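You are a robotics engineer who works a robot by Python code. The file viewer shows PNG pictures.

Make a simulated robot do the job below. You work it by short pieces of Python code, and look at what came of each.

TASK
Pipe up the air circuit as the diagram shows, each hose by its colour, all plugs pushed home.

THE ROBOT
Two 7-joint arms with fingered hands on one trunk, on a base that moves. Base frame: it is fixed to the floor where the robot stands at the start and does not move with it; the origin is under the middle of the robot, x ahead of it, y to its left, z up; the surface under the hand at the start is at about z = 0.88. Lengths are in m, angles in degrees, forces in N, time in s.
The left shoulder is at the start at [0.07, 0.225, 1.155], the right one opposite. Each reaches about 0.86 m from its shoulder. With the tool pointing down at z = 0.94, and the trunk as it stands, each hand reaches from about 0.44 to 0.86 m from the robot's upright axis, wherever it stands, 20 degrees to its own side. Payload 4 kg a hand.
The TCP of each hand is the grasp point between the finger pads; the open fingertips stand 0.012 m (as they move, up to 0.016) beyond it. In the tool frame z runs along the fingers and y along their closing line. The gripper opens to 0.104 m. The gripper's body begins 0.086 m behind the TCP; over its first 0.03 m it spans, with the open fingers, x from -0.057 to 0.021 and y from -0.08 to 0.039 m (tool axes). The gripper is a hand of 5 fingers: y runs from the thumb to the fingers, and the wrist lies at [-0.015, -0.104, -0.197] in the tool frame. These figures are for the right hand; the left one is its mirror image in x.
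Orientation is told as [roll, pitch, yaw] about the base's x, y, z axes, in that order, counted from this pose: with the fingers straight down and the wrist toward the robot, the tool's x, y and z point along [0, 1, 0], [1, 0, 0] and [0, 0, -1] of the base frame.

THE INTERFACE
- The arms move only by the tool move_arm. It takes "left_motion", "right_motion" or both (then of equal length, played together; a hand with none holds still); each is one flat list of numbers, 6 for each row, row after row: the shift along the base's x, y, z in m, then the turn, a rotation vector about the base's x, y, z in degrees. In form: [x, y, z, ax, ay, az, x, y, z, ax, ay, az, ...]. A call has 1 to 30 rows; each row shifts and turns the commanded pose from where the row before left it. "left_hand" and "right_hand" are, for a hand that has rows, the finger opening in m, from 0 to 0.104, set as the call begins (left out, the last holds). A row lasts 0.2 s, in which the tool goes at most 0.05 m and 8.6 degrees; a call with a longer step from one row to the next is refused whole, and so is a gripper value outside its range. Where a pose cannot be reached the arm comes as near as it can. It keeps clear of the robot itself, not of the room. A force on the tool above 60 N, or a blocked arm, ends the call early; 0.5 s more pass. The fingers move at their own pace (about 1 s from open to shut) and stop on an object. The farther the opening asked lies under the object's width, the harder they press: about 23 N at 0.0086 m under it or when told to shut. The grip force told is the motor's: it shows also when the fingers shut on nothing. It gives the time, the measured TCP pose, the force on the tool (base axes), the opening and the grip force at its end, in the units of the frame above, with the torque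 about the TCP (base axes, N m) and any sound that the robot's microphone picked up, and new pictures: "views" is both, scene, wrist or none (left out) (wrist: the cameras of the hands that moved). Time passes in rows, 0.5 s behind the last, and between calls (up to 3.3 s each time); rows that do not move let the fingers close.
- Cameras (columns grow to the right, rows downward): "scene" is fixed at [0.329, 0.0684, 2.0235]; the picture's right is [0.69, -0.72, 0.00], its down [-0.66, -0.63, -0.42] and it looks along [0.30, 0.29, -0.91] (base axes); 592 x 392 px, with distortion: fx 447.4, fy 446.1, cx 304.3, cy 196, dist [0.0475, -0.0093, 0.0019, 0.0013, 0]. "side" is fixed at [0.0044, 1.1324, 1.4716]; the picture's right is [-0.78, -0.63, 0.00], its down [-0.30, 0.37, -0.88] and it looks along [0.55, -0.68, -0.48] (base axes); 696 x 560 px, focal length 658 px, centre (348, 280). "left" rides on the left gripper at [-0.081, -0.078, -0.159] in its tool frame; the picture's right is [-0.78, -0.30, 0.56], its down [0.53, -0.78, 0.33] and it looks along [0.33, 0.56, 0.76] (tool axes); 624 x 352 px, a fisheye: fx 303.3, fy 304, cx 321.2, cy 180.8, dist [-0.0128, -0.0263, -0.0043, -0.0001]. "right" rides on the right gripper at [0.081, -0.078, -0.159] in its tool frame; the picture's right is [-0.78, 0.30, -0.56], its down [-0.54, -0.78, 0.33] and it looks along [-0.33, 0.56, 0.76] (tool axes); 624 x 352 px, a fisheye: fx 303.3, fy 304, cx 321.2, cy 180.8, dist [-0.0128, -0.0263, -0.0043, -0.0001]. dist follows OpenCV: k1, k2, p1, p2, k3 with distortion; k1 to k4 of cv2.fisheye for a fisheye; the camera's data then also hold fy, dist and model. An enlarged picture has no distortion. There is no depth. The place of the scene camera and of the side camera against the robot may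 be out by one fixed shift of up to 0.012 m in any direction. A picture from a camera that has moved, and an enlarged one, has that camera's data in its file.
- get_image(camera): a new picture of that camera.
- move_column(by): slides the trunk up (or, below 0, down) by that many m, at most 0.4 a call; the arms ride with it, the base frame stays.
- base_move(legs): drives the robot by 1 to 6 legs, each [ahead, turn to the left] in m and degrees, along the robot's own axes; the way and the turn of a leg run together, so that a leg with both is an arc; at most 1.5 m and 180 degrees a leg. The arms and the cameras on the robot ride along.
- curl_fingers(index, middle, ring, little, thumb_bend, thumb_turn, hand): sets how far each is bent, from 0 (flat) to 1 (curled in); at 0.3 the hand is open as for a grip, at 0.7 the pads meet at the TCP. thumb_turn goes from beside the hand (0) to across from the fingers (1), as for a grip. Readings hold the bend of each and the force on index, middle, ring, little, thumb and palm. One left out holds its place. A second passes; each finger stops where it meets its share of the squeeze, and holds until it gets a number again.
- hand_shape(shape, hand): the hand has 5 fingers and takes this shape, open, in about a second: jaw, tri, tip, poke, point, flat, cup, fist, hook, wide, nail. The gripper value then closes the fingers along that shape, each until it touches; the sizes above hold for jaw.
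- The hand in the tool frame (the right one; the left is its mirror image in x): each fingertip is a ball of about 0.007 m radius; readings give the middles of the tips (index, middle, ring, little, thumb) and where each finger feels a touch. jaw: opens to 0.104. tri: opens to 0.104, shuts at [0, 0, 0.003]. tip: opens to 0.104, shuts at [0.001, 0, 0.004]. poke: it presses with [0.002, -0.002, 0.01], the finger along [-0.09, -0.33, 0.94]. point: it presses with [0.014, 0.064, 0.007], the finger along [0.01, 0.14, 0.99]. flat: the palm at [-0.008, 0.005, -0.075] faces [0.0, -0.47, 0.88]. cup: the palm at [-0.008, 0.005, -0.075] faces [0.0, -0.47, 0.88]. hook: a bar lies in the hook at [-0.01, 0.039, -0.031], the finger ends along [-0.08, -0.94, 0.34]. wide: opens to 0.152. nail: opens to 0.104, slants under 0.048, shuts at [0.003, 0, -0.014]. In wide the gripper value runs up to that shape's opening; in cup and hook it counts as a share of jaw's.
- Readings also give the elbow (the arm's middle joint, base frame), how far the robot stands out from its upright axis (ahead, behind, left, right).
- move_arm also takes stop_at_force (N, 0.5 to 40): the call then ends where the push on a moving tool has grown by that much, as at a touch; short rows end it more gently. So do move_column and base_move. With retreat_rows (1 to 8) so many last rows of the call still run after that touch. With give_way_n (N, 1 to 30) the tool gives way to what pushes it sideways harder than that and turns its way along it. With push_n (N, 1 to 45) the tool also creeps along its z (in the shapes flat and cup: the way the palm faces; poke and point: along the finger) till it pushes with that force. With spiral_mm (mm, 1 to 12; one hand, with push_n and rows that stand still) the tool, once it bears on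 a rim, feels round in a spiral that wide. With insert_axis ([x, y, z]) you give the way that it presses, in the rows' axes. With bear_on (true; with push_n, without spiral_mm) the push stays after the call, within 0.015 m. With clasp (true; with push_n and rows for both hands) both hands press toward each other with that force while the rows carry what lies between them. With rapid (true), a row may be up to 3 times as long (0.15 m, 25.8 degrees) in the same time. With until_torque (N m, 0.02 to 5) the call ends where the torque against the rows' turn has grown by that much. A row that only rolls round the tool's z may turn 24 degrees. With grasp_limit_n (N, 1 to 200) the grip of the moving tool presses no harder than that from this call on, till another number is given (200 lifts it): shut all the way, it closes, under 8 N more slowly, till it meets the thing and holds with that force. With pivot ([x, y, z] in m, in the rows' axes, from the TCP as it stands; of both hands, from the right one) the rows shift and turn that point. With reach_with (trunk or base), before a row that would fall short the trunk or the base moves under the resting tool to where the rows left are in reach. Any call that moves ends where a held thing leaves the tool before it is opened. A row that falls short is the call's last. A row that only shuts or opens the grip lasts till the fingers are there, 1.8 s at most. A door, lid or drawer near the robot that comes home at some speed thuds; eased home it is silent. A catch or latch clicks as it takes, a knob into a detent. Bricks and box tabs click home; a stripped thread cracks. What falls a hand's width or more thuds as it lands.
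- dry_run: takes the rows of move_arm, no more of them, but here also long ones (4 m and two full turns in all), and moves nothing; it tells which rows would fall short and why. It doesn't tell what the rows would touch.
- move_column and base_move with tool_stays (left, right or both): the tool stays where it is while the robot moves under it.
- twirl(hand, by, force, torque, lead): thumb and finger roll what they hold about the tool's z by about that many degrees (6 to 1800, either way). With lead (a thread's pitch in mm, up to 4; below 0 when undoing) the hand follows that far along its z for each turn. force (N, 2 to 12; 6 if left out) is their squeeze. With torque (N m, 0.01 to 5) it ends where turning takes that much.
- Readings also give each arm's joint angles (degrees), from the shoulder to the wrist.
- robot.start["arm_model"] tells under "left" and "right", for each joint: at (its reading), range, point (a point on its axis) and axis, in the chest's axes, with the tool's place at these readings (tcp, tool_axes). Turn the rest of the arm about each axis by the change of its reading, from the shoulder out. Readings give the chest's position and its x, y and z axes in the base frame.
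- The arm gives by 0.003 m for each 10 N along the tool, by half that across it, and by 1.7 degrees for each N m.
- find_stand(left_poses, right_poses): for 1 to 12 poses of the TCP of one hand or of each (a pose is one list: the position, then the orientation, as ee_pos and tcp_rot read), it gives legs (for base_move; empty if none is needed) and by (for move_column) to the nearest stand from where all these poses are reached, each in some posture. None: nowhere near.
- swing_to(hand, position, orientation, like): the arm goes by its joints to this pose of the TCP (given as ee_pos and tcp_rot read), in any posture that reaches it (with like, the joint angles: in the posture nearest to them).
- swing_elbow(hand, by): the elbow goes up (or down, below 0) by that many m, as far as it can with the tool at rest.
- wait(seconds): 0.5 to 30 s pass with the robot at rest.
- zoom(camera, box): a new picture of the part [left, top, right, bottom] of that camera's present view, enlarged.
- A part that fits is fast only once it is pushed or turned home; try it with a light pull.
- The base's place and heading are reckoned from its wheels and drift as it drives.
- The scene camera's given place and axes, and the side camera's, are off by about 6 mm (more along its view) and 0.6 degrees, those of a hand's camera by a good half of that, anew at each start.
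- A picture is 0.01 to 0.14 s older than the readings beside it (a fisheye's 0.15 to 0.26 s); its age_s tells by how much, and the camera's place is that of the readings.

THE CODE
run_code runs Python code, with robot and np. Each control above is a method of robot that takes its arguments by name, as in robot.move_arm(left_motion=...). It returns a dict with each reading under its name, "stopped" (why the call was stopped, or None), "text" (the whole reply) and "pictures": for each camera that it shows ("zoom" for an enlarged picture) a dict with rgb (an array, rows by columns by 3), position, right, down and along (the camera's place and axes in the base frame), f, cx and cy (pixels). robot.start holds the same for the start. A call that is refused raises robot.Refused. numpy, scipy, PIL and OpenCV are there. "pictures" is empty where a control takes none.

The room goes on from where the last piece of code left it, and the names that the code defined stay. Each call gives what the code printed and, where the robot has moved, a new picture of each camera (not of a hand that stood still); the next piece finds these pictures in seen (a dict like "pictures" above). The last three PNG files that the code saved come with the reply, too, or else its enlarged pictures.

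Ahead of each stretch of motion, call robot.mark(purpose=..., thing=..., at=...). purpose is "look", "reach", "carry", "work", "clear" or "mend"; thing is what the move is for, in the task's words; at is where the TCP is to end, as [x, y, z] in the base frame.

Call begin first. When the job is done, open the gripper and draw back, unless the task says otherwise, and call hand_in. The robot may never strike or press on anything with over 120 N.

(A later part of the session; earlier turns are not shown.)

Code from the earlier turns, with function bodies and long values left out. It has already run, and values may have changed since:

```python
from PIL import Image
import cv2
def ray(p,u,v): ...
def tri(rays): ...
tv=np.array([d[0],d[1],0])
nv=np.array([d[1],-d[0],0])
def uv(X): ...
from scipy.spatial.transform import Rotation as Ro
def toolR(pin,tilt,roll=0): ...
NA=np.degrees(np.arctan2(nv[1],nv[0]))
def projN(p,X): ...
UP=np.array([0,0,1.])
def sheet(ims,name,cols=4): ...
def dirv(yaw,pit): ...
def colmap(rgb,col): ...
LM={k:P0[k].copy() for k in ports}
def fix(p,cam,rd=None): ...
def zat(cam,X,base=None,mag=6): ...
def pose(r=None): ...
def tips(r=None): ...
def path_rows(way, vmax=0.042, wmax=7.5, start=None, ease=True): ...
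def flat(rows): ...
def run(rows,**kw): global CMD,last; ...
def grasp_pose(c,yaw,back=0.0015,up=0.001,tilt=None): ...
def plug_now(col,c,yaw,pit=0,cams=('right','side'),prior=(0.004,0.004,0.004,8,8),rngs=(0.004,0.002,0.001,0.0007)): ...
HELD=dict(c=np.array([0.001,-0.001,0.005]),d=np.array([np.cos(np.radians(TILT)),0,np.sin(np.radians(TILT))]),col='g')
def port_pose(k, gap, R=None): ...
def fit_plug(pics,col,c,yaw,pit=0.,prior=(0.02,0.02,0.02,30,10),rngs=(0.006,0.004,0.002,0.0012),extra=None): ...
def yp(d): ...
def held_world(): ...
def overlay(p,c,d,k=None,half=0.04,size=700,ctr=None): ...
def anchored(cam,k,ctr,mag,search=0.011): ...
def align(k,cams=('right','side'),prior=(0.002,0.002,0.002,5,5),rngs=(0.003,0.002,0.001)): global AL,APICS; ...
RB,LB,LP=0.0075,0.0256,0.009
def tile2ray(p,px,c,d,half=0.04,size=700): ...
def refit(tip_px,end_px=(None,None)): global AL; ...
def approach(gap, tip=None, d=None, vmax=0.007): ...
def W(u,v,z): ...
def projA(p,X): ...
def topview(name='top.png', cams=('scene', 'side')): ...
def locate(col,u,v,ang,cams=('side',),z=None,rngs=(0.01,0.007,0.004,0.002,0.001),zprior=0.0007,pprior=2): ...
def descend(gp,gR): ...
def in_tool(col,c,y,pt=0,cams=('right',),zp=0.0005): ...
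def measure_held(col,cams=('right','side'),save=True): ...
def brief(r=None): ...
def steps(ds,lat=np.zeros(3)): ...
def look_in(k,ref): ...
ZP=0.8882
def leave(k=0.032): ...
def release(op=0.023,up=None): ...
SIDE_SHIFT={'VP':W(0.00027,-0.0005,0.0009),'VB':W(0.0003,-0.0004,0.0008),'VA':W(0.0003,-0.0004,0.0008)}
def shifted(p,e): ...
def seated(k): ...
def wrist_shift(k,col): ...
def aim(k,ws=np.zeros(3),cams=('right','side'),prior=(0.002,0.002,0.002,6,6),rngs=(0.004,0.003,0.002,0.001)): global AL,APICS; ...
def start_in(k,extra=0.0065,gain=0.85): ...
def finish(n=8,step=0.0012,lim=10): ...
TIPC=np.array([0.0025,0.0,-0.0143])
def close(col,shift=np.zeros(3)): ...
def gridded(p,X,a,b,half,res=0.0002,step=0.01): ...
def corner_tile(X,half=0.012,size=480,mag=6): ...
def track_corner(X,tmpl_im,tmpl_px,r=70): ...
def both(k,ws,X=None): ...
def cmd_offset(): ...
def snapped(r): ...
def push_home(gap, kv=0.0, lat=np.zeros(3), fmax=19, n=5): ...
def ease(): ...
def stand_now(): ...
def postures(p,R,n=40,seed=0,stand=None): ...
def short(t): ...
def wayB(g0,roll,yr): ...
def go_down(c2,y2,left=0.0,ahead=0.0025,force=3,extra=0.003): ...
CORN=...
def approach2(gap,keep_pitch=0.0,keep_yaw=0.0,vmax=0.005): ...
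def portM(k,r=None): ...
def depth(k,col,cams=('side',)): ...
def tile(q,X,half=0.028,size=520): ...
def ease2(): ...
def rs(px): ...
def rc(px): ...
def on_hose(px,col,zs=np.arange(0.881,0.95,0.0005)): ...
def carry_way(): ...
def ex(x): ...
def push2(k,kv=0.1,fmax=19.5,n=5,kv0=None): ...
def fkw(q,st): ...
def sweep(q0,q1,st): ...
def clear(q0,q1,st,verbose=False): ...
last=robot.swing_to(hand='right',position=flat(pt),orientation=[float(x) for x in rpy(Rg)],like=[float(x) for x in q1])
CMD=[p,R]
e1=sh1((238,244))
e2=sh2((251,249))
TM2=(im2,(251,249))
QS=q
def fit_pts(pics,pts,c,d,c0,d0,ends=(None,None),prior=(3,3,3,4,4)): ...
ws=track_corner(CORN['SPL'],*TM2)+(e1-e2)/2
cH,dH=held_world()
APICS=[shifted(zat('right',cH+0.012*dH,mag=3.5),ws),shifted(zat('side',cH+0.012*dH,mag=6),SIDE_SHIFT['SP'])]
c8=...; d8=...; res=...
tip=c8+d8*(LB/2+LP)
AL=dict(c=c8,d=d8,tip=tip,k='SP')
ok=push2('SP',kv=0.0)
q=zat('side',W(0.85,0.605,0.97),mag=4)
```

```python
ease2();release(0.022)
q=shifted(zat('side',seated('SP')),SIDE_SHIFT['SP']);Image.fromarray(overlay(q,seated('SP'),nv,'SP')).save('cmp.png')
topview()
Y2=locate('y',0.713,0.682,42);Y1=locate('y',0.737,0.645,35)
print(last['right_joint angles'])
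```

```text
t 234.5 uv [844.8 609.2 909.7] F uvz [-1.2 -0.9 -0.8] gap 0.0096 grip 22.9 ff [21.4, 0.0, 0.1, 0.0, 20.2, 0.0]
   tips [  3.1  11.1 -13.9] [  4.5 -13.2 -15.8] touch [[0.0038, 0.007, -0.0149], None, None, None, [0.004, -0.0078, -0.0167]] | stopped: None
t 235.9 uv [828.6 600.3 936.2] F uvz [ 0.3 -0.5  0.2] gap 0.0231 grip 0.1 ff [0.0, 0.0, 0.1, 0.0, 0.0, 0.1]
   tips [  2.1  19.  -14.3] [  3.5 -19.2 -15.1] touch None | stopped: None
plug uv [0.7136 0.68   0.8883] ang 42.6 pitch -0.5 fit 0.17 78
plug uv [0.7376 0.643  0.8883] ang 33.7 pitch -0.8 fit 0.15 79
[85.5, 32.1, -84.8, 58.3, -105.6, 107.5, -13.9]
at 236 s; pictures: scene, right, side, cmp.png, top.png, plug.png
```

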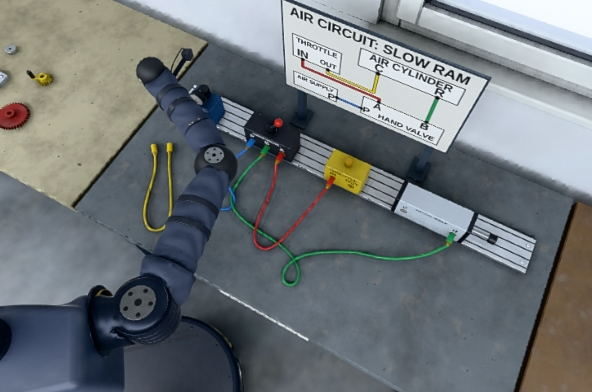

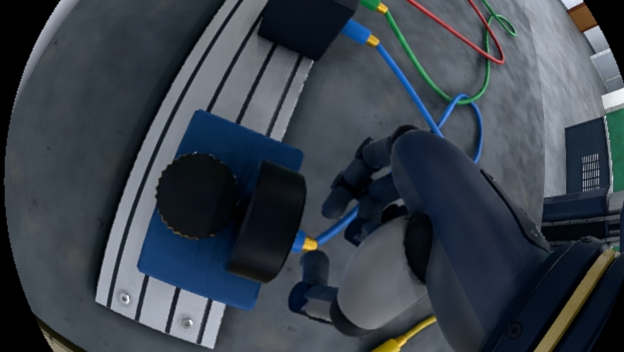

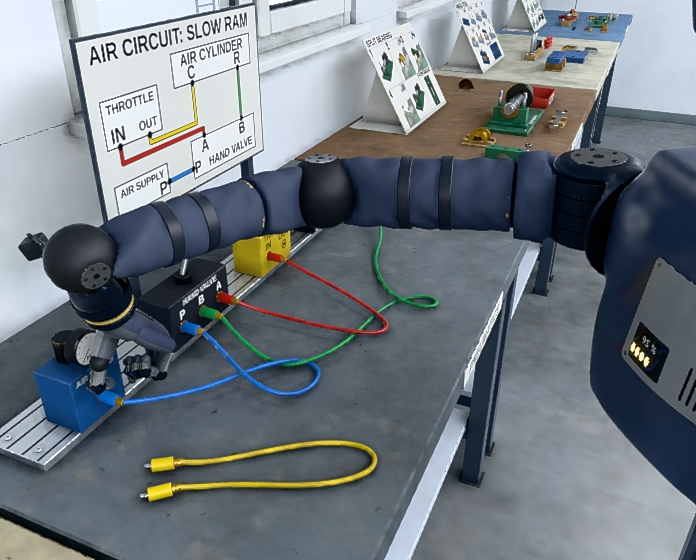

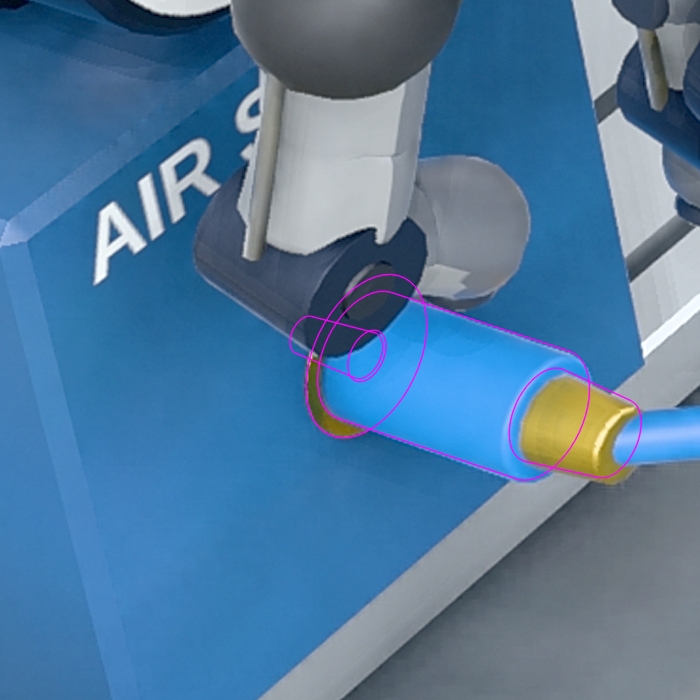

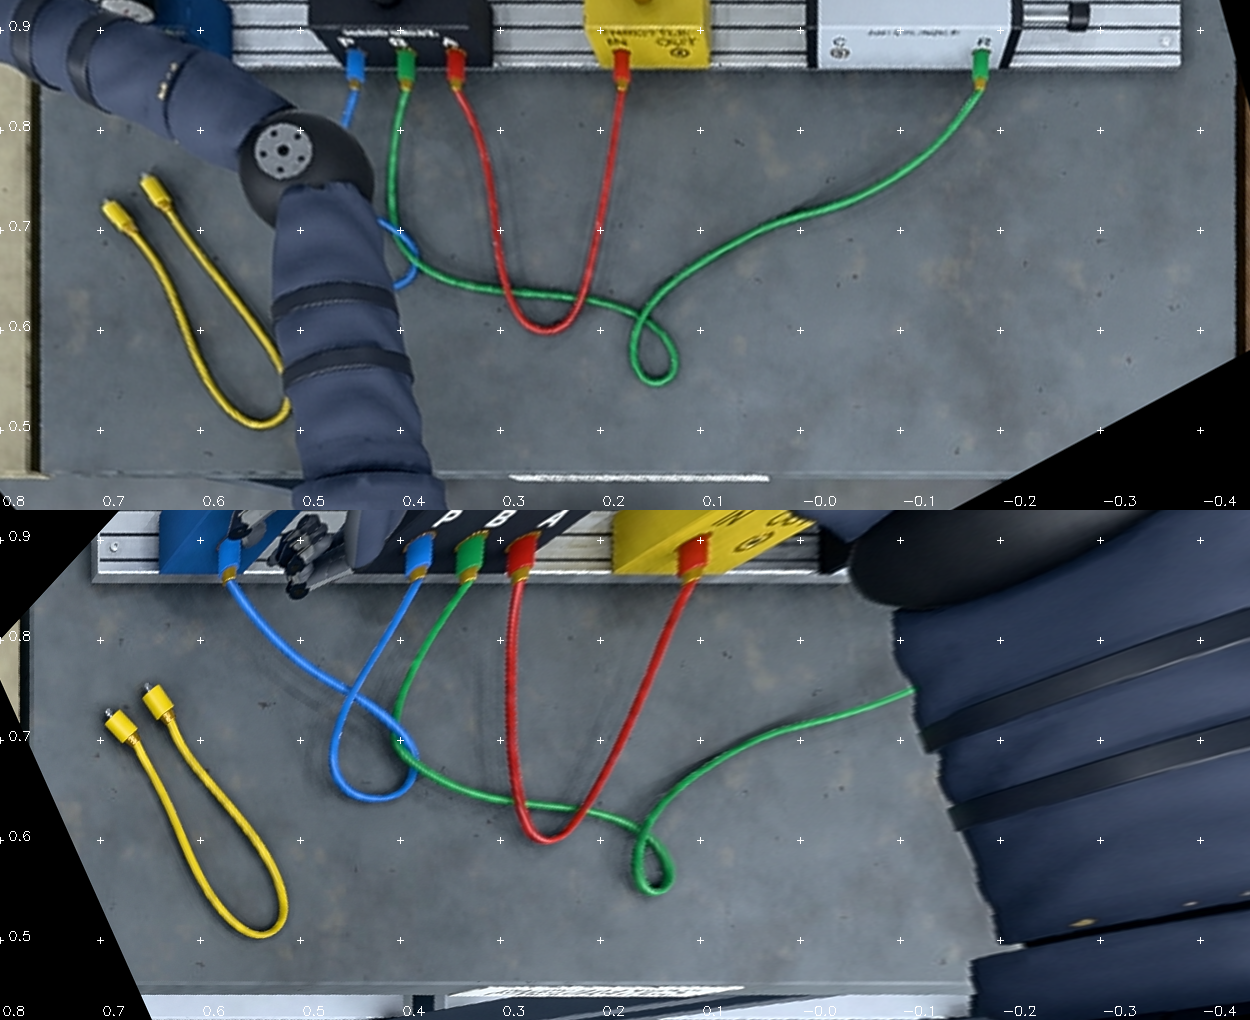

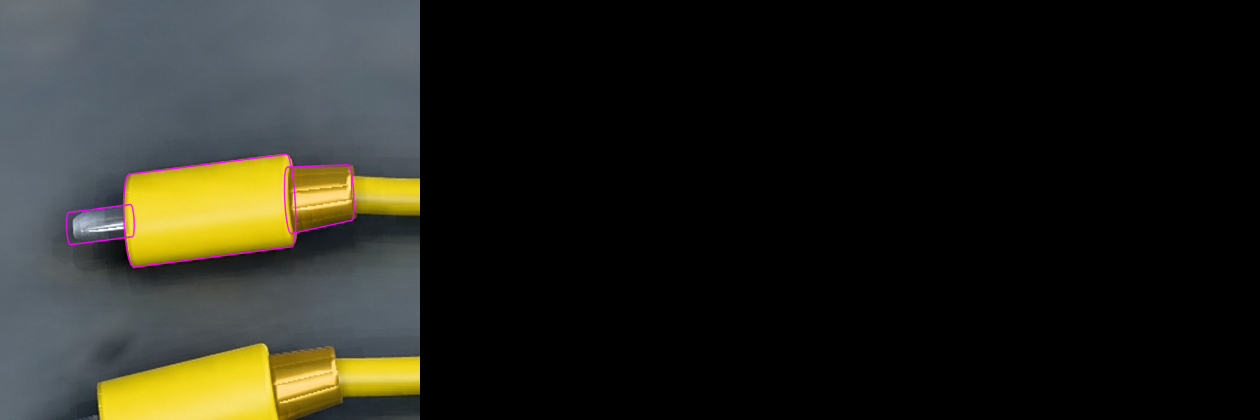

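```python
from scipy.interpolate import CubicSpline
from scipy.spatial.transform import RotationSpline
def smooth_rows(way,vmax=0.044,wmax=7.5,ramp=(4,4),start=None):
    p0,R0_=start or CMD;P=np.array([p0]+[w[0] for w in way]);Rs=Ro.from_matrix(np.array([R0_]+[w[1] for w in way]))
    cost=np.maximum(np.linalg.norm(np.diff(P,axis=0),axis=1)/vmax,np.degrees((Rs[1:]*Rs[:-1].inv()).magnitude())/wmax)+1e-6
    s=np.r_[0,np.cumsum(cost)];cs=CubicSpline(s,P,bc_type='natural');rs_=RotationSpline(s,Rs)
    for n in range(2,80):
        w=np.minimum(1,np.minimum((np.arange(n)+0.7)/ramp[0],(n-np.arange(n)-0.4)/ramp[1]));t=np.clip(np.r_[0,np.cumsum(w)]/w.sum()*s[-1],0,s[-1])
        Q=cs(t);RR=rs_(t);r=np.c_[np.diff(Q,axis=0),np.degrees((RR[1:]*RR[:-1].inv()).as_rotvec())]
        if np.linalg.norm(r[:,:3],axis=1).max()<=vmax*1.05 and np.linalg.norm(r[:,3:],axis=1).max()<=wmax*1.05: return r
c2,y2,p2=Y2;c2=c2.copy();c2[2]=ZP
pg,Rg=grasp_pose(c2+0.0015*np.cross(UP,dirv(y2,0)),y2,back=0.002,tilt=8)
CMD=list(pose())
reach=[(W(0.775,0.63,0.945),toolR(NA+14,9,11)),(pg+0.026*UP,Rg)]
Ro_=toolR(NA,9,15);po=LM['OUT']-0.0133*nv-Ro_@TIPC
def plan(tl=70,rl=15,zt=1.47):
    up=[(pg+0.05*UP,Rg),(W(0.68,0.63,1.15),toolR(NA+35,35,rl*0.6)),(W(0.66,0.60,zt),toolR(NA+30,tl,rl))]
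    over=[(W(0.70,0.22,zt+0.01),toolR(NA-5,tl,rl)),(W(0.66,-0.13,zt-0.01),toolR(NA-35,tl,rl)),(W(0.645,-0.19,zt-0.06),toolR(NA-40,tl-5,rl))]
    down=[(W(0.59,-0.04,1.17),toolR(NA-25,40,15)),(W(0.68,0.09,0.99),toolR(NA-5,17,15)),(po-0.021*nv,Ro_)]
    return up,over,down
for tl,rl in ((70,15),(70,35),(55,35),(85,15),(85,40)):
    up,over,down=plan(tl,rl);rr=path_rows(reach+[(pg,Rg)]+up+over+down+[(po+0.01*nv,Ro_)],vmax=0.115,wmax=20,ease=False)
    print(tl,rl,len(rr),robot.dry_run(right_motion=flat(rr))['text'].split('\n')[0][:220])
```

```text
70 15 22 right hand would fall short: row 10, 11, 12, 13, 14, 15, 16, 17, 18, 19, 20, 21, 22 (row 10: joint 1, 6 at its end (1 is at the shoulder); short by 0.07 m and 6.0 degrees; another posture of the arm reaches the last pose
70 35 22 right hand would fall short: row 10, 11, 12, 13, 14, 15, 16, 17, 18, 19, 20, 21, 22 (row 10: joint 1, 6 at its end (1 is at the shoulder); short by 0.045 m and 4.0 degrees; another posture of the arm reaches the last pos
55 35 22 right hand would fall short: row 10, 11, 12, 13, 14, 15, 16, 17, 18, 19, 20, 21, 22 (row 10: joint 1, 6 at its end (1 is at the shoulder); short by 0.048 m and 4.0 degrees; another posture of the arm reaches the last pos
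85 15 22 right hand would fall short: row 10, 11, 12, 13, 14, 15, 16, 17, 18, 19, 20, 21, 22 (row 10: joint 1, 6 at its end (1 is at the shoulder); short by 0.068 m and 6.0 degrees; another posture of the arm reaches the last pos
85 40 22 right hand would fall short: row 10, 11, 12, 13, 14, 15, 16, 17, 18, 19, 20, 21, 22 (row 10: joint 1, 6 at its end (1 is at the shoulder); short by 0.054 m and 5.0 degrees; another posture of the arm reaches the last pos
at 236 s; pictures: scene, side
```

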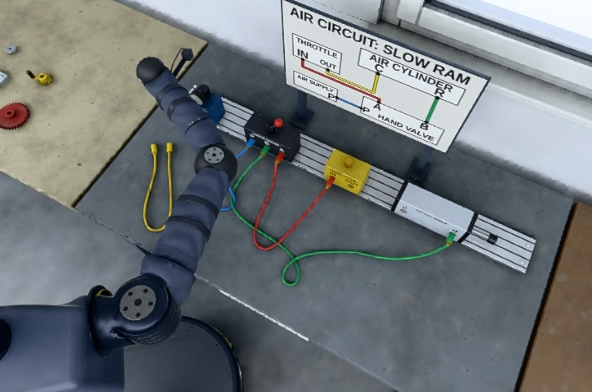

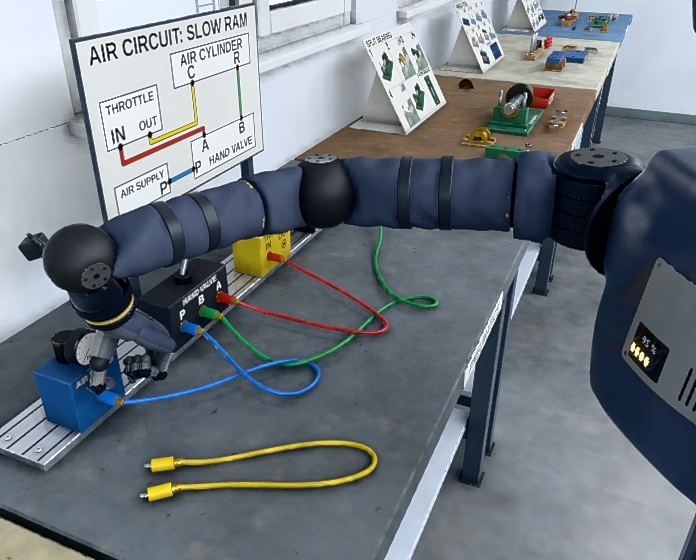

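```python
def plan(tl=75,ya=(55,70,35,0,-10,-10),zt=1.47,u0=0.68):
    up=[(pg+0.05*UP,Rg),(W(0.69,0.63,1.15),toolR(NA+ya[0],38,5)),(W(u0,0.60,zt),toolR(NA+ya[1],tl,0))]
    over=[(W(0.72,0.22,zt+0.01),toolR(NA+ya[2],tl,0)),(W(0.66,-0.13,zt-0.01),toolR(NA+ya[3],tl,0)),(W(0.645,-0.19,zt-0.06),toolR(NA+ya[4],tl-5,0))]
    down=[(W(0.60,-0.04,1.17),toolR(NA+ya[5],42,8)),(W(0.68,0.09,0.99),toolR(NA,17,15)),(po-0.021*nv,Ro_)]
    return up,over,down
for tl in (65,85):
  for ya in ((55,70,35,0,-10,-10),(65,90,55,20,10,0),(60,80,20,-20,-25,-15)):
    up,over,down=plan(tl,ya);rr=path_rows(reach+[(pg,Rg)]+up+over+down+[(po+0.01*nv,Ro_)],vmax=0.09,wmax=17,ease=False)
    print(tl,ya,len(rr),robot.dry_run(right_motion=flat(rr))['text'].split('\n')[0][:200])
```

```text
65 (55, 70, 35, 0, -10, -10) 28 right hand would fall short: row 15, 16, 17, 18, 19, 20, 21, 22, 23, 24, 25, 26, 27, 28 (row 15: joint 1, 6 at its end (1 is at the shoulder); short by 0.083 m and 8.0 degrees; another posture of the 
65 (65, 90, 55, 20, 10, 0) 28 right hand would fall short: row 16, 17, 18, 19, 20, 21, 22, 23, 24, 25, 26, 27 (row 16: joint 1, 6 at its end (1 is at the shoulder); short by 0.064 m and 6.0 degrees; another posture of the arm reac
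65 (60, 80, 20, -20, -25, -15) 28 right hand would fall short: row 14, 15, 16, 17, 18, 19, 20, 21, 22, 23, 24, 25, 26, 27, 28 (row 14: joint 1, 6 at its end (1 is at the shoulder); short by 0.045 m and 7.0 degrees; another posture of 
85 (55, 70, 35, 0, -10, -10) 28 every row is in reach
85 (65, 90, 55, 20, 10, 0) 28 every row is in reach
85 (60, 80, 20, -20, -25, -15) 28 right hand would fall short: row 15, 16, 17, 18 (row 15: joint 1, 6 at its end (1 is at the shoulder); short by 0.031 m and 5.0 degrees; another posture of the arm reaches the last pose; with reach_wi
at 236 s; pictures: scene, side
```

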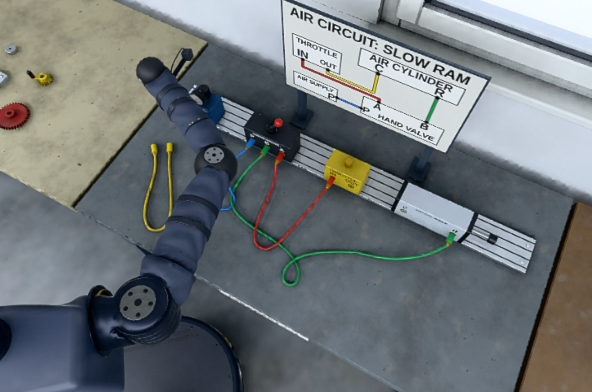

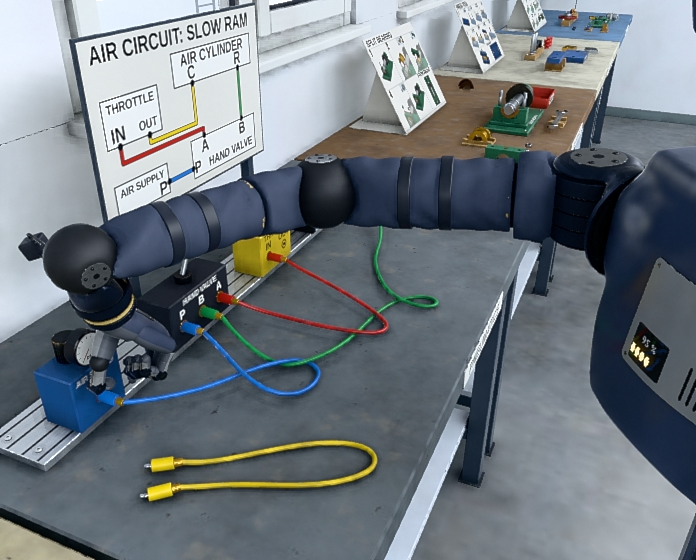

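```python
robot.mark(purpose='reach',thing='first plug of the yellow hose',at=flat(pg))
rows=smooth_rows(reach,ramp=(2,3));s=short(robot.dry_run(right_motion=flat(np.r_[rows,[[0,0,-0.028,0,0,0]]]))['text']);print(len(rows),s)
print(np.round([uv(x)*1000 for x in CMD[0]+np.cumsum(rows[:,:3],0)]))
if s=='OK':
    run(rows,right_hand=0.018);brief();print(last['right_joint angles'])
    c3,y3=in_tool('y',c2,y2)
```

```text
10 OK
[[823. 603. 938.]
 [809. 611. 942.]
 [793. 619. 945.]
 [777. 629. 945.]
 [762. 639. 941.]
 [747. 650. 933.]
 [733. 661. 922.]
 [721. 671. 911.]
 [714. 677. 903.]
 [711. 679. 901.]]
t 238.4 uv [709.4 680.2 902.5] F uvz [ 0.1 -0.3  0.2] gap 0.0173 grip 0.1 ff [0.1, 0.0, 0.0, 0.0, 0.0, 0.1]
   tips [  2.5  16.  -13. ] [  1.9 -16.  -14.6] touch None | stopped: None
[90.9, 21.0, -107.3, 80.5, -112.1, 101.3, -30.1]
plug from tip middle (ahead,left,up) mm [  1.9  -4.5 -28.1] yaw vs hand 1.2 fit 0.24 61
at 238 s; pictures: scene, right, side, plug.png
```

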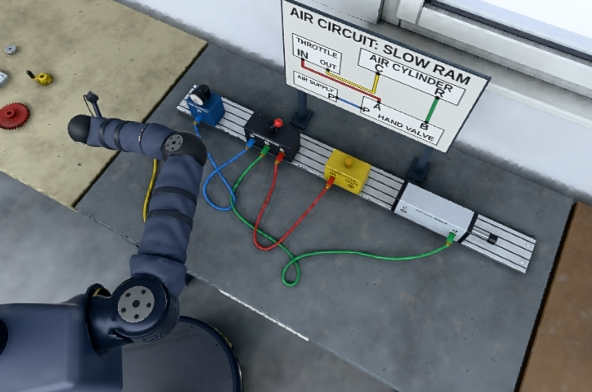

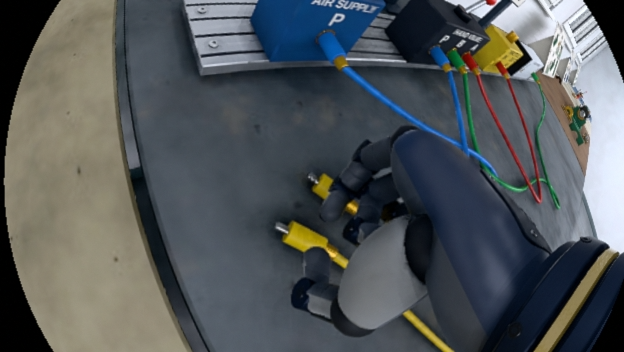

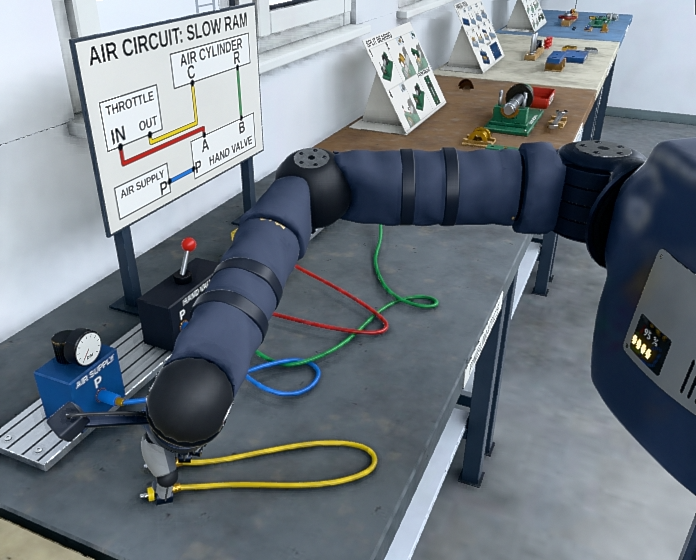

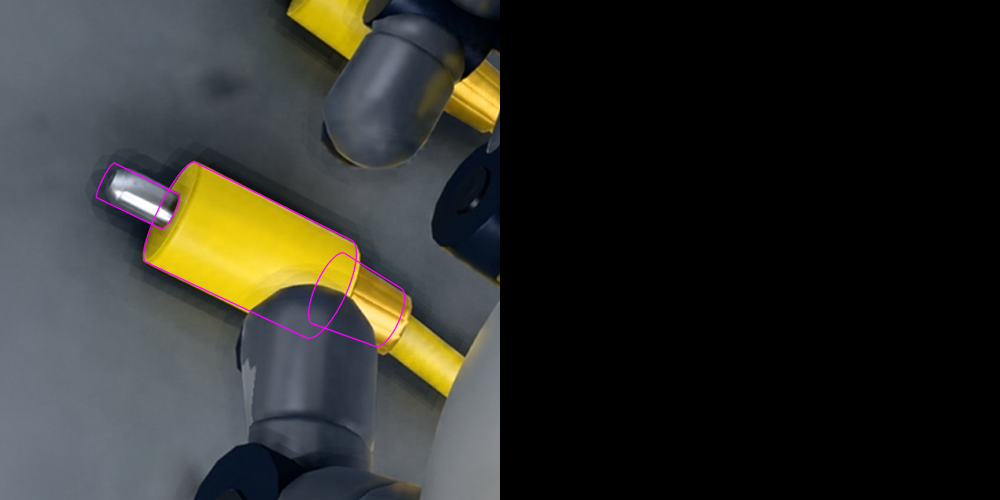

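```python
g=robot.get_image(camera='right');print([k for k in g.keys()]);pc=g['pictures']['right']
p,R=pose();Rc=np.array([pc['right'],pc['down'],pc['along']]).T
print('cam in tool',np.round(R.T@(np.array(pc['position'])-p)*1000,1),'CMD',np.round(uv(CMD[0])*1000,1),'read',np.round(uv(p)*1000,1),'c3',np.round(uv(c3)*1000,1),'c2',np.round(uv(c2)*1000,1))
q=zat('side',c2+0.012*UP,mag=6);a_,b_=tips();im=q['rgb'].copy()
for X in (a_,b_,c2): cv2.drawMarker(im,tuple(int(x) for x in projN(q,X)),(255,0,255),0,10,1)
Image.fromarray(im).save('sd.png')
```

```text
['stopped', 'text', 'taken', 'pictures']
cam in tool [  82.2  -79.1 -160. ] CMD [710.8 679.4 900.7] read [709.4 680.2 902.5] c3 [714.  678.5 888.3] c2 [713.6 680.  888.2]
at 238 s; pictures: sd.png
```

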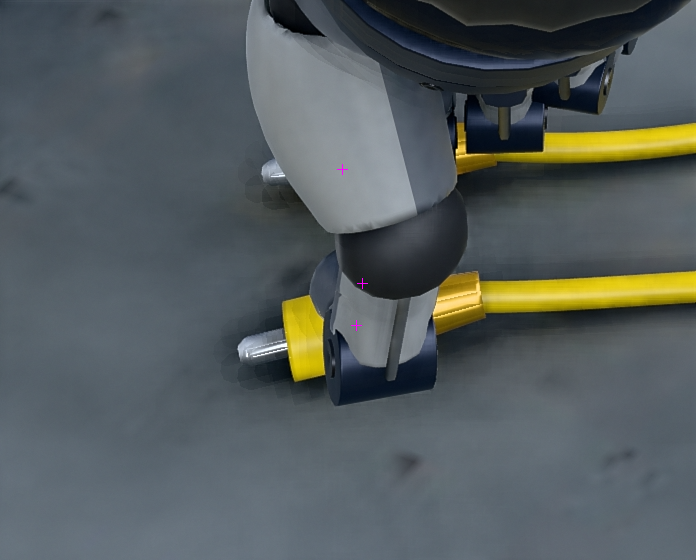

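```python
go_down((c2+c3)/2,y3,left=-0.0012,ahead=0.002,extra=0.002)
c4,y4=in_tool('y',c3,y3,cams=('right',))
print([np.round(uv(t)*1000,1) for t in tips()])
q=zat('right',c4,mag=2.5);Image.fromarray((255*(q['rgb']/255.)**0.7).astype(np.uint8)).save('wr.png')
```

```text
t 240.2 uv [711.8 679.1 872.8] F uvz [-1.3  1.   1.2] gap 0.0173 grip 0.0 ff [0.4, 0.2, 0.0, 0.1, 0.7, 0.1]
   tips [  2.5  16.  -13. ] [  1.9 -16.  -14.6] touch [[0.0024, 0.0161, -0.0069], None, None, None, [-0.0005, -0.0106, -0.0067]] | stopped: None
plug from tip middle (ahead,left,up) mm [ 1.7 -1.4  1.7] yaw vs hand -0.6 fit 0.13 64
[array([723.2, 667.9, 886.1]), array([700.8, 690.8, 887.5])]
at 240 s; pictures: scene, right, side, plug.png, wr.png
```

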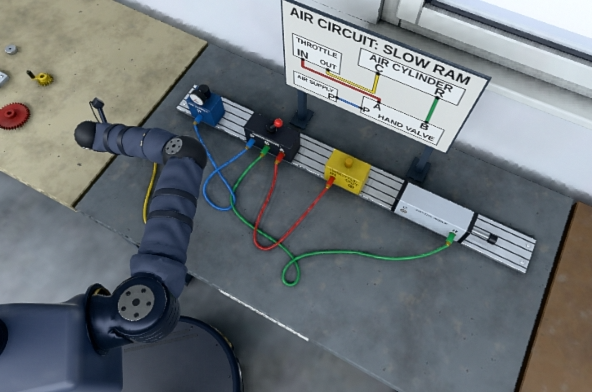

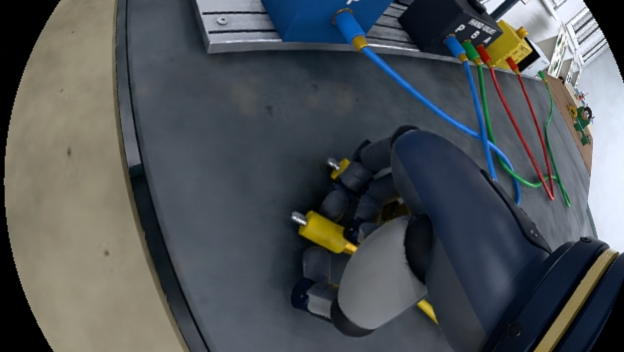

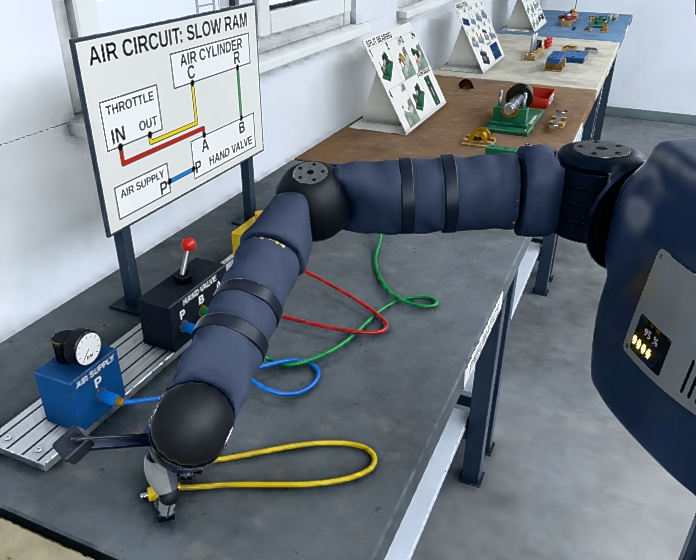

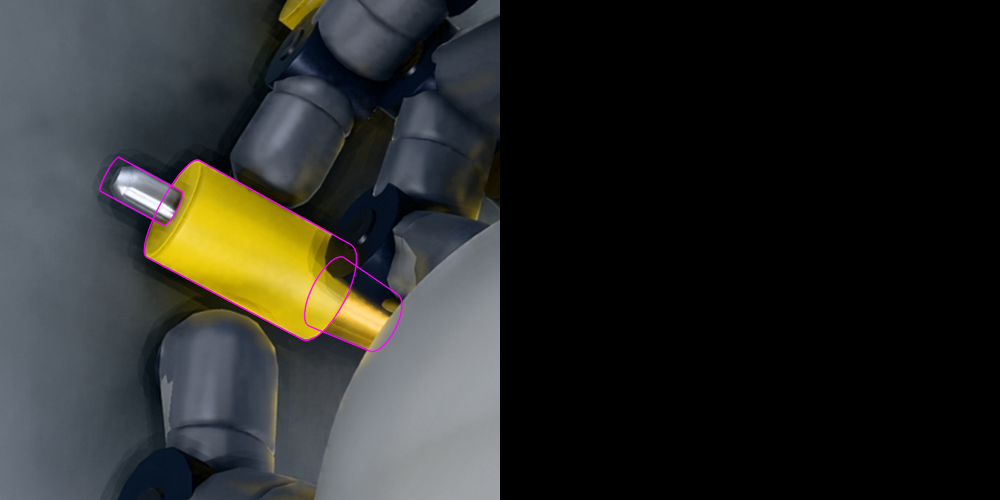

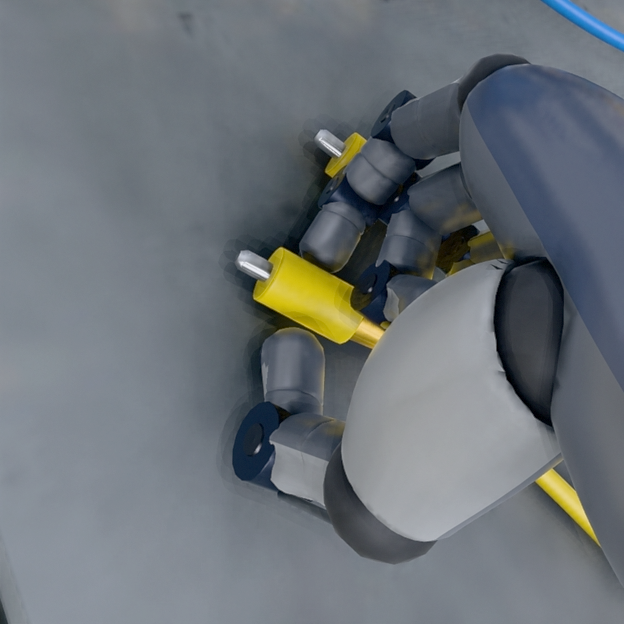

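```python
close('y',shift=-0.0003*UP)
p,R=pose();CMD=[p,R]
def plan(tl=92,ya=(58,76,42,8,0,-5),zt=1.47):
    up=[(W(0.695,0.655,1.0),toolR(NA+46,20,2)),(W(0.68,0.625,1.2),toolR(NA+ya[0],50,3)),(W(0.675,0.60,zt),toolR(NA+ya[1],tl,0))]
    over=[(W(0.72,0.24,zt+0.015),toolR(NA+ya[2],tl,0)),(W(0.665,-0.12,zt),toolR(NA+ya[3],tl,0)),(W(0.65,-0.20,zt-0.025),toolR(NA+ya[4],tl-4,0))]
    down=[(W(0.61,-0.12,1.30),toolR(NA+ya[4],66,3)),(W(0.60,-0.01,1.13),toolR(NA+ya[5],40,8)),(W(0.69,0.09,0.985),toolR(NA,17,15)),(po-0.021*nv,Ro_)]
    return up,over,down
up,over,down=plan()
rr=path_rows(up+over+down+[(po+0.01*nv,Ro_)],vmax=0.085,wmax=15,ease=False);print(len(rr),short(robot.dry_run(right_motion=flat(rr))['text']))
lift=np.array([np.r_[0.006*UP,0,0,0],np.r_[0.012*UP,0,0,0]])
rows=np.r_[lift,smooth_rows(up,ramp=(2,5),start=(p+0.018*UP,R))];print(len(rows),short(robot.dry_run(right_motion=flat(rows))['text']))
```

```text
t 241.7 uv [711.3 678.7 872.2] F uvz [ 0.1 -0.2  0.7] gap 0.0101 grip 23.1 ff [19.4, 0.0, 0.1, 0.0, 19.0, 0.1]
   tips [  3.3  11.2 -13.9] [  2.8 -11.9 -15.7] touch [[0.0036, 0.0075, -0.0146], None, None, None, [0.0034, -0.0068, -0.0162]] | stopped: None
held {'c': array([ 0.0041,  0.0022, -0.015 ]), 'd': array([ 0.9879, -0.0239,  0.1533]), 'col': 'y'} pitch -1.0 fit 0.12 55
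26 OK
18 OK
at 242 s; pictures: scene, right, side, held.png
```

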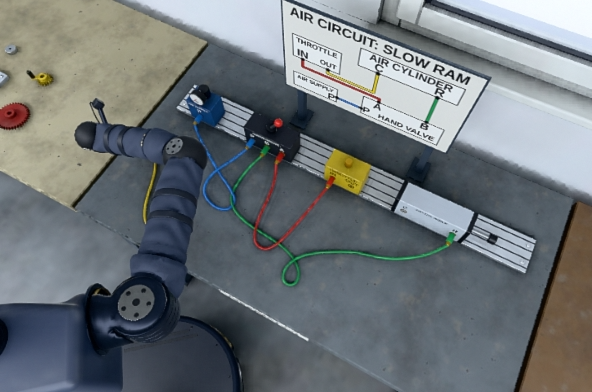

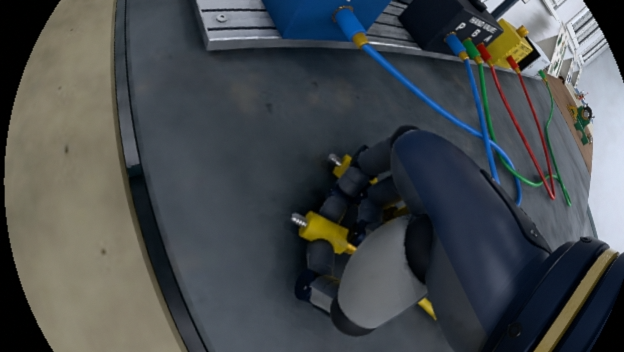

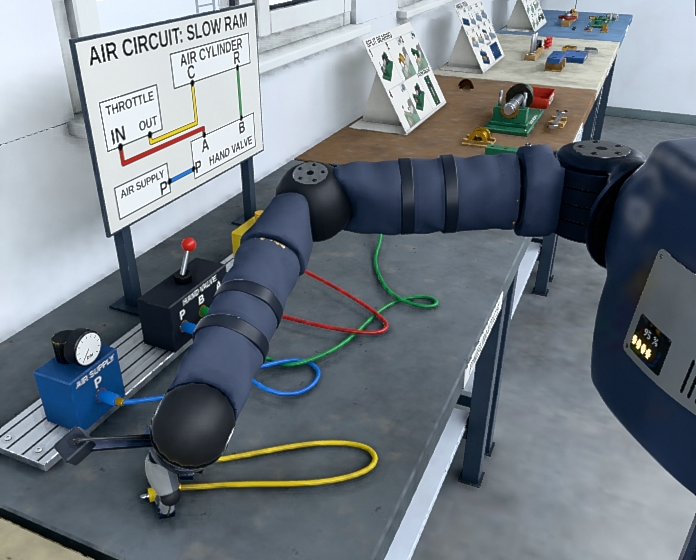

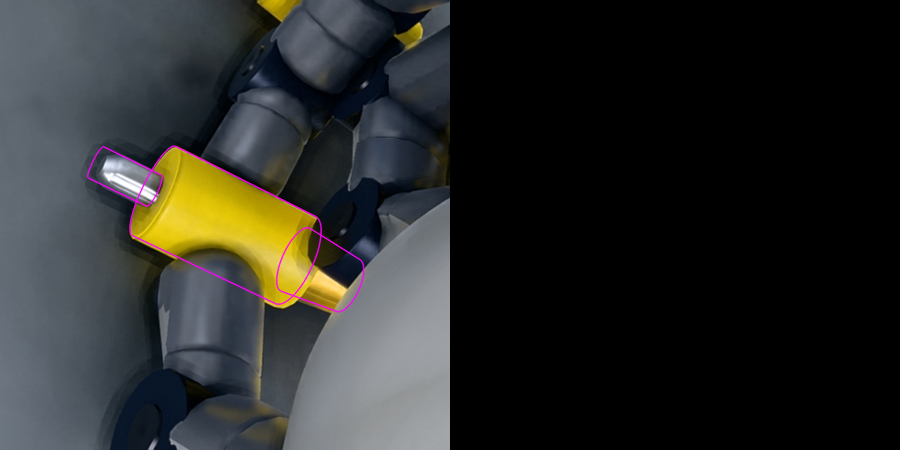

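```python
HELD['c']=np.array([0.0041,0.0,-0.015])
robot.mark(purpose='carry',thing='first plug of the yellow hose, over the other hoses to port OUT of the throttle',at=flat(po-0.021*nv))
run(rows);brief();print(last['right_joint angles'],last['chest position'])
q=zat('side',W(0.675,0.6,0.97),mag=2.5);Image.fromarray(q['rgb']).save('sd.png');QS=q
q=zat('scene',W(0.675,0.6,0.93),mag=4);Image.fromarray(q['rgb']).save('sc.png');QC=q
```

```text
t 245.7 uv [ 675.9  599.8 1470.1] F uvz [-0.   0.6 -1.3] gap 0.009 grip 22.8 ff [19.7, 0.0, 0.0, 0.0, 19.8, 0.0]
   tips [  4.5  11.5 -13.6] [  2.8 -11.9 -15.7] touch [[0.0028, 0.0064, -0.0138], None, None, None, [0.0027, -0.0074, -0.0153]] | stopped: None
[132.3, 61.0, -81.7, 118.8, -128.9, 72.6, -26.0] [0.004, 0.4503, 1.1762]
at 247 s; pictures: scene, right, side, sd.png, sc.png
```

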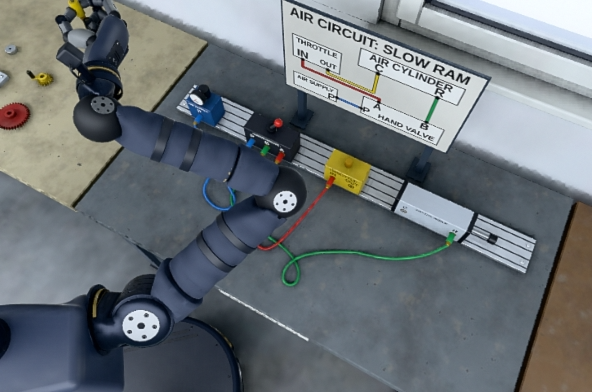

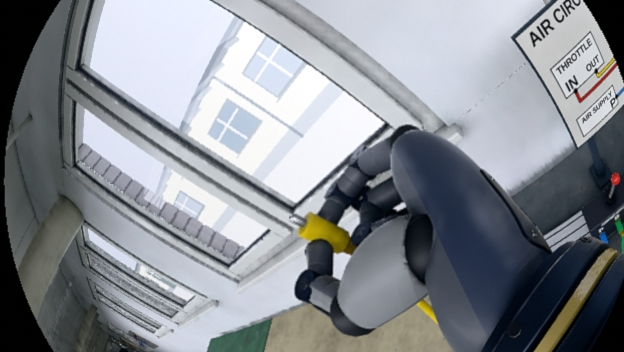

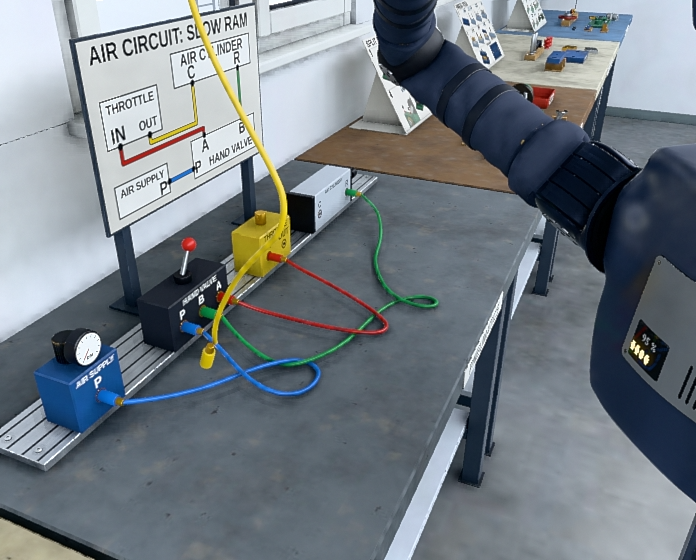

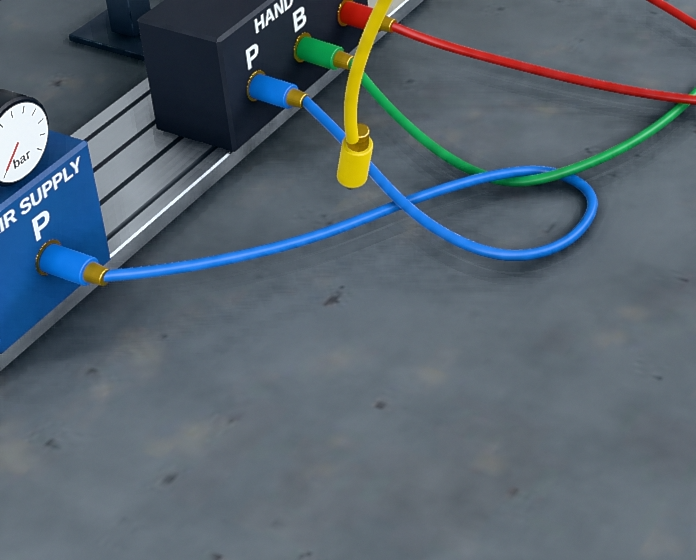

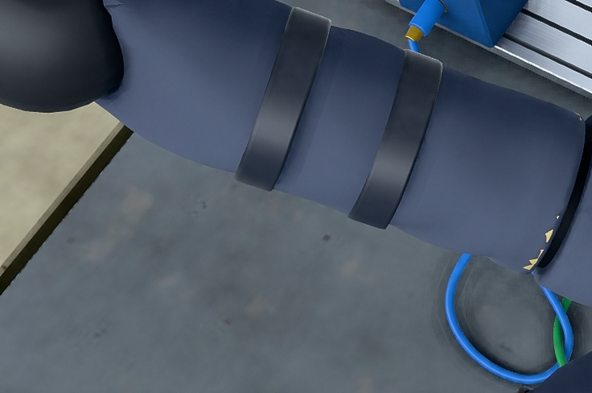

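```python
o,d=ray(QS,354,160)
for vv in (0.56,0.60,0.64): print(np.round(uv(o+d*(vv-o@tv)/(d@tv)),3))
over=[(W(0.715,0.30,1.465),toolR(NA+48,92,0)),(W(0.745,-0.01,1.42),toolR(NA+15,88,0))]
down=[(W(0.72,0.0,1.28),toolR(NA+8,66,3)),(W(0.69,0.05,1.12),toolR(NA,40,8)),(W(0.75,0.105,0.975),toolR(NA,17,15)),(po-0.021*nv,Ro_)]
rr=path_rows(over+down+[(po+0.01*nv,Ro_)],vmax=0.055,wmax=10,ease=False);s1=short(robot.dry_run(right_motion=flat(rr))['text']);print(len(rr),s1)
rows=smooth_rows(over,ramp=(7,7),vmax=0.042);s2=short(robot.dry_run(right_motion=flat(rows))['text']);print(len(rows),s2)
if s1==s2=='OK':
    run(rows);brief();print(last['right_joint angles'])
    q=zat('side',W(0.75,0.0,1.05),mag=2.2);Image.fromarray(q['rgb']).save('sd.png');QS=q
    q=zat('scene',W(0.75,0.0,1.0),mag=2.5);Image.fromarray(q['rgb']).save('sc.png');QC=q
```

```text
[0.694 0.56  1.007]
[0.664 0.6   1.042]
[0.635 0.64  1.077]
23 OK
21 OK
t 254.9 uv [ 745.9  -10.8 1421.1] F uvz [ 0.2  0.5 -0.8] gap 0.0093 grip 22.6 ff [19.9, 0.0, 0.1, 0.0, 19.9, 0.0]
   tips [  2.9  10.8 -14.1] [  2.  -11.8 -15.5] touch [[0.003, 0.0075, -0.0143], None, None, None, [0.0028, -0.0078, -0.0148]] | stopped: None
[144.9, 109.2, -61.5, 108.1, -143.1, 88.8, -83.1]
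at 256 s; pictures: scene, right, side, sd.png, sc.png
```

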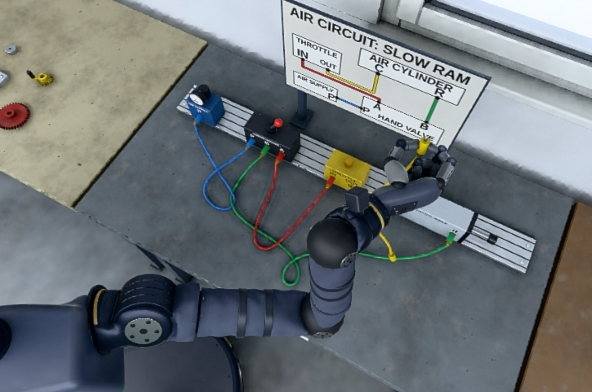

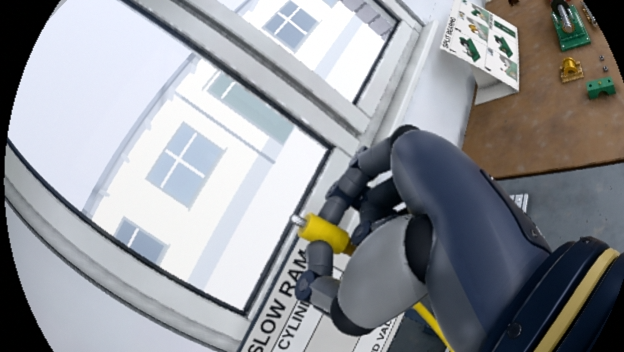

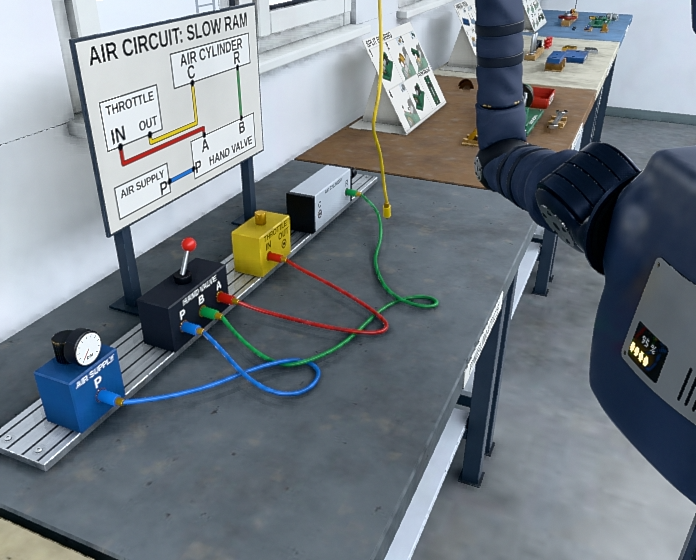

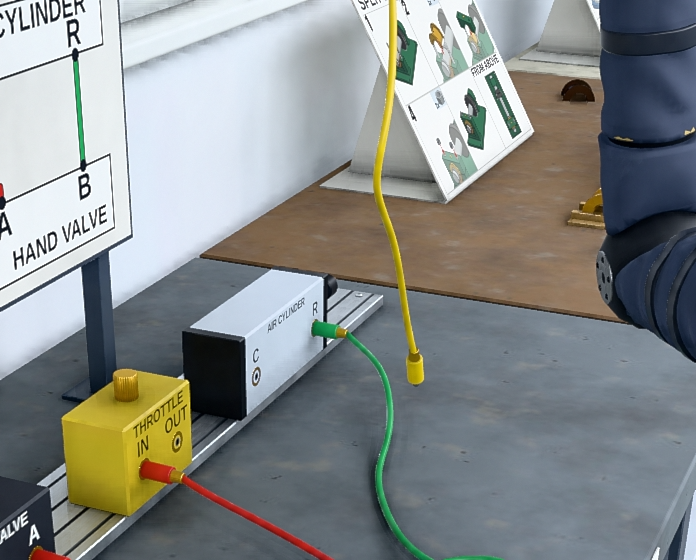

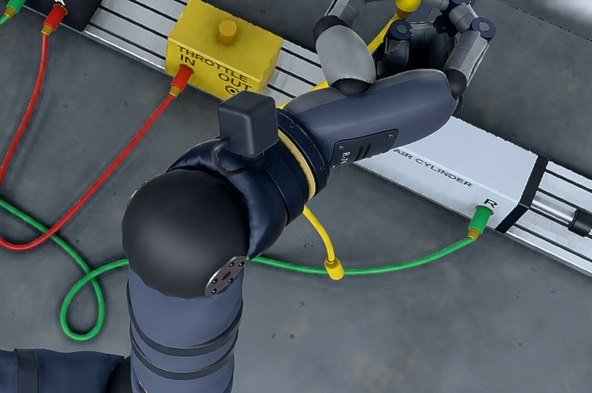

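```python
X,e=tri([ray(QS,415,368),ray(QC,335,269)]);print('free plug',np.round(uv(X),3),e)
def on2(px,col,zs=np.arange(0.95,1.42,0.001)):
    o,d=ray(QC,*px);P=np.array([o+d*(z-o[2])/d[2] for z in zs]);q=projA(QS,P);cm=colmap(QS['rgb'],col)
    s=np.array([cm[int(y),int(x)] if 0<=x<696 and 0<=y<560 else 0 for x,y in q]);idx=np.where(s>0.5)[0]
    groups=np.split(idx,np.where(np.diff(idx)>1)[0]+1) if len(idx) else []
    return [np.round(uv(P[g].mean(0))*1000).astype(int) for g in groups]
for px in [(329,250),(320,228),(305,210),(285,107),(320,86),(378,42)]: print(px,on2(px,'y'))
c,d=held_world();print('barb',np.round(uv(c-0.0228*d),3))
# green hose on the right
S=fix(robot.zoom(camera='side',box=[330,170,470,320])['pictures']['zoom'],'side')
def on3(px,col,Q,zs=np.arange(0.881,0.95,0.0005)):
    o,d=ray(QC,*px);P=np.array([o+d*(z-o[2])/d[2] for z in zs]);q=projA(Q,P);cm=colmap(Q['rgb'],col);h,w=cm.shape
    s=np.array([cm[int(y),int(x)] if 0<=x<w and 0<=y<h else 0 for x,y in q]);idx=np.where(s>0.5)[0]
    groups=np.split(idx,np.where(np.diff(idx)>1)[0]+1) if len(idx) else []
    return [np.round(uv(P[g].mean(0))*1000).astype(int) for g in groups]
for px in [(120,263),(255,259),(300,268),(360,272),(400,266),(440,254)]: print('green',px,on3(px,'g',S))
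```

```text
free plug [ 0.713 -0.064  0.952] [0.004, 0.004]
(329, 250) [array([ 713,  -49, 1004])]
(320, 228) [array([ 713,  -32, 1044])]
(305, 210) [array([ 711,  -13, 1074])]
(285, 107) [array([ 703,   33, 1262])]
(320, 86) []
(378, 42) []
barb [ 0.728 -0.016  1.403]
green (120, 263) [array([639, 137, 889])]
green (255, 259) [array([707,  13, 897]), array([701,  12, 915])]
green (300, 268) [array([721, -33, 895])]
green (360, 272) [array([743, -89, 907])]
green (400, 266) [array([ 765, -122,  917])]
green (440, 254) [array([ 795, -153,  920])]
at 257 s; pictures: 938_zoom.png
```

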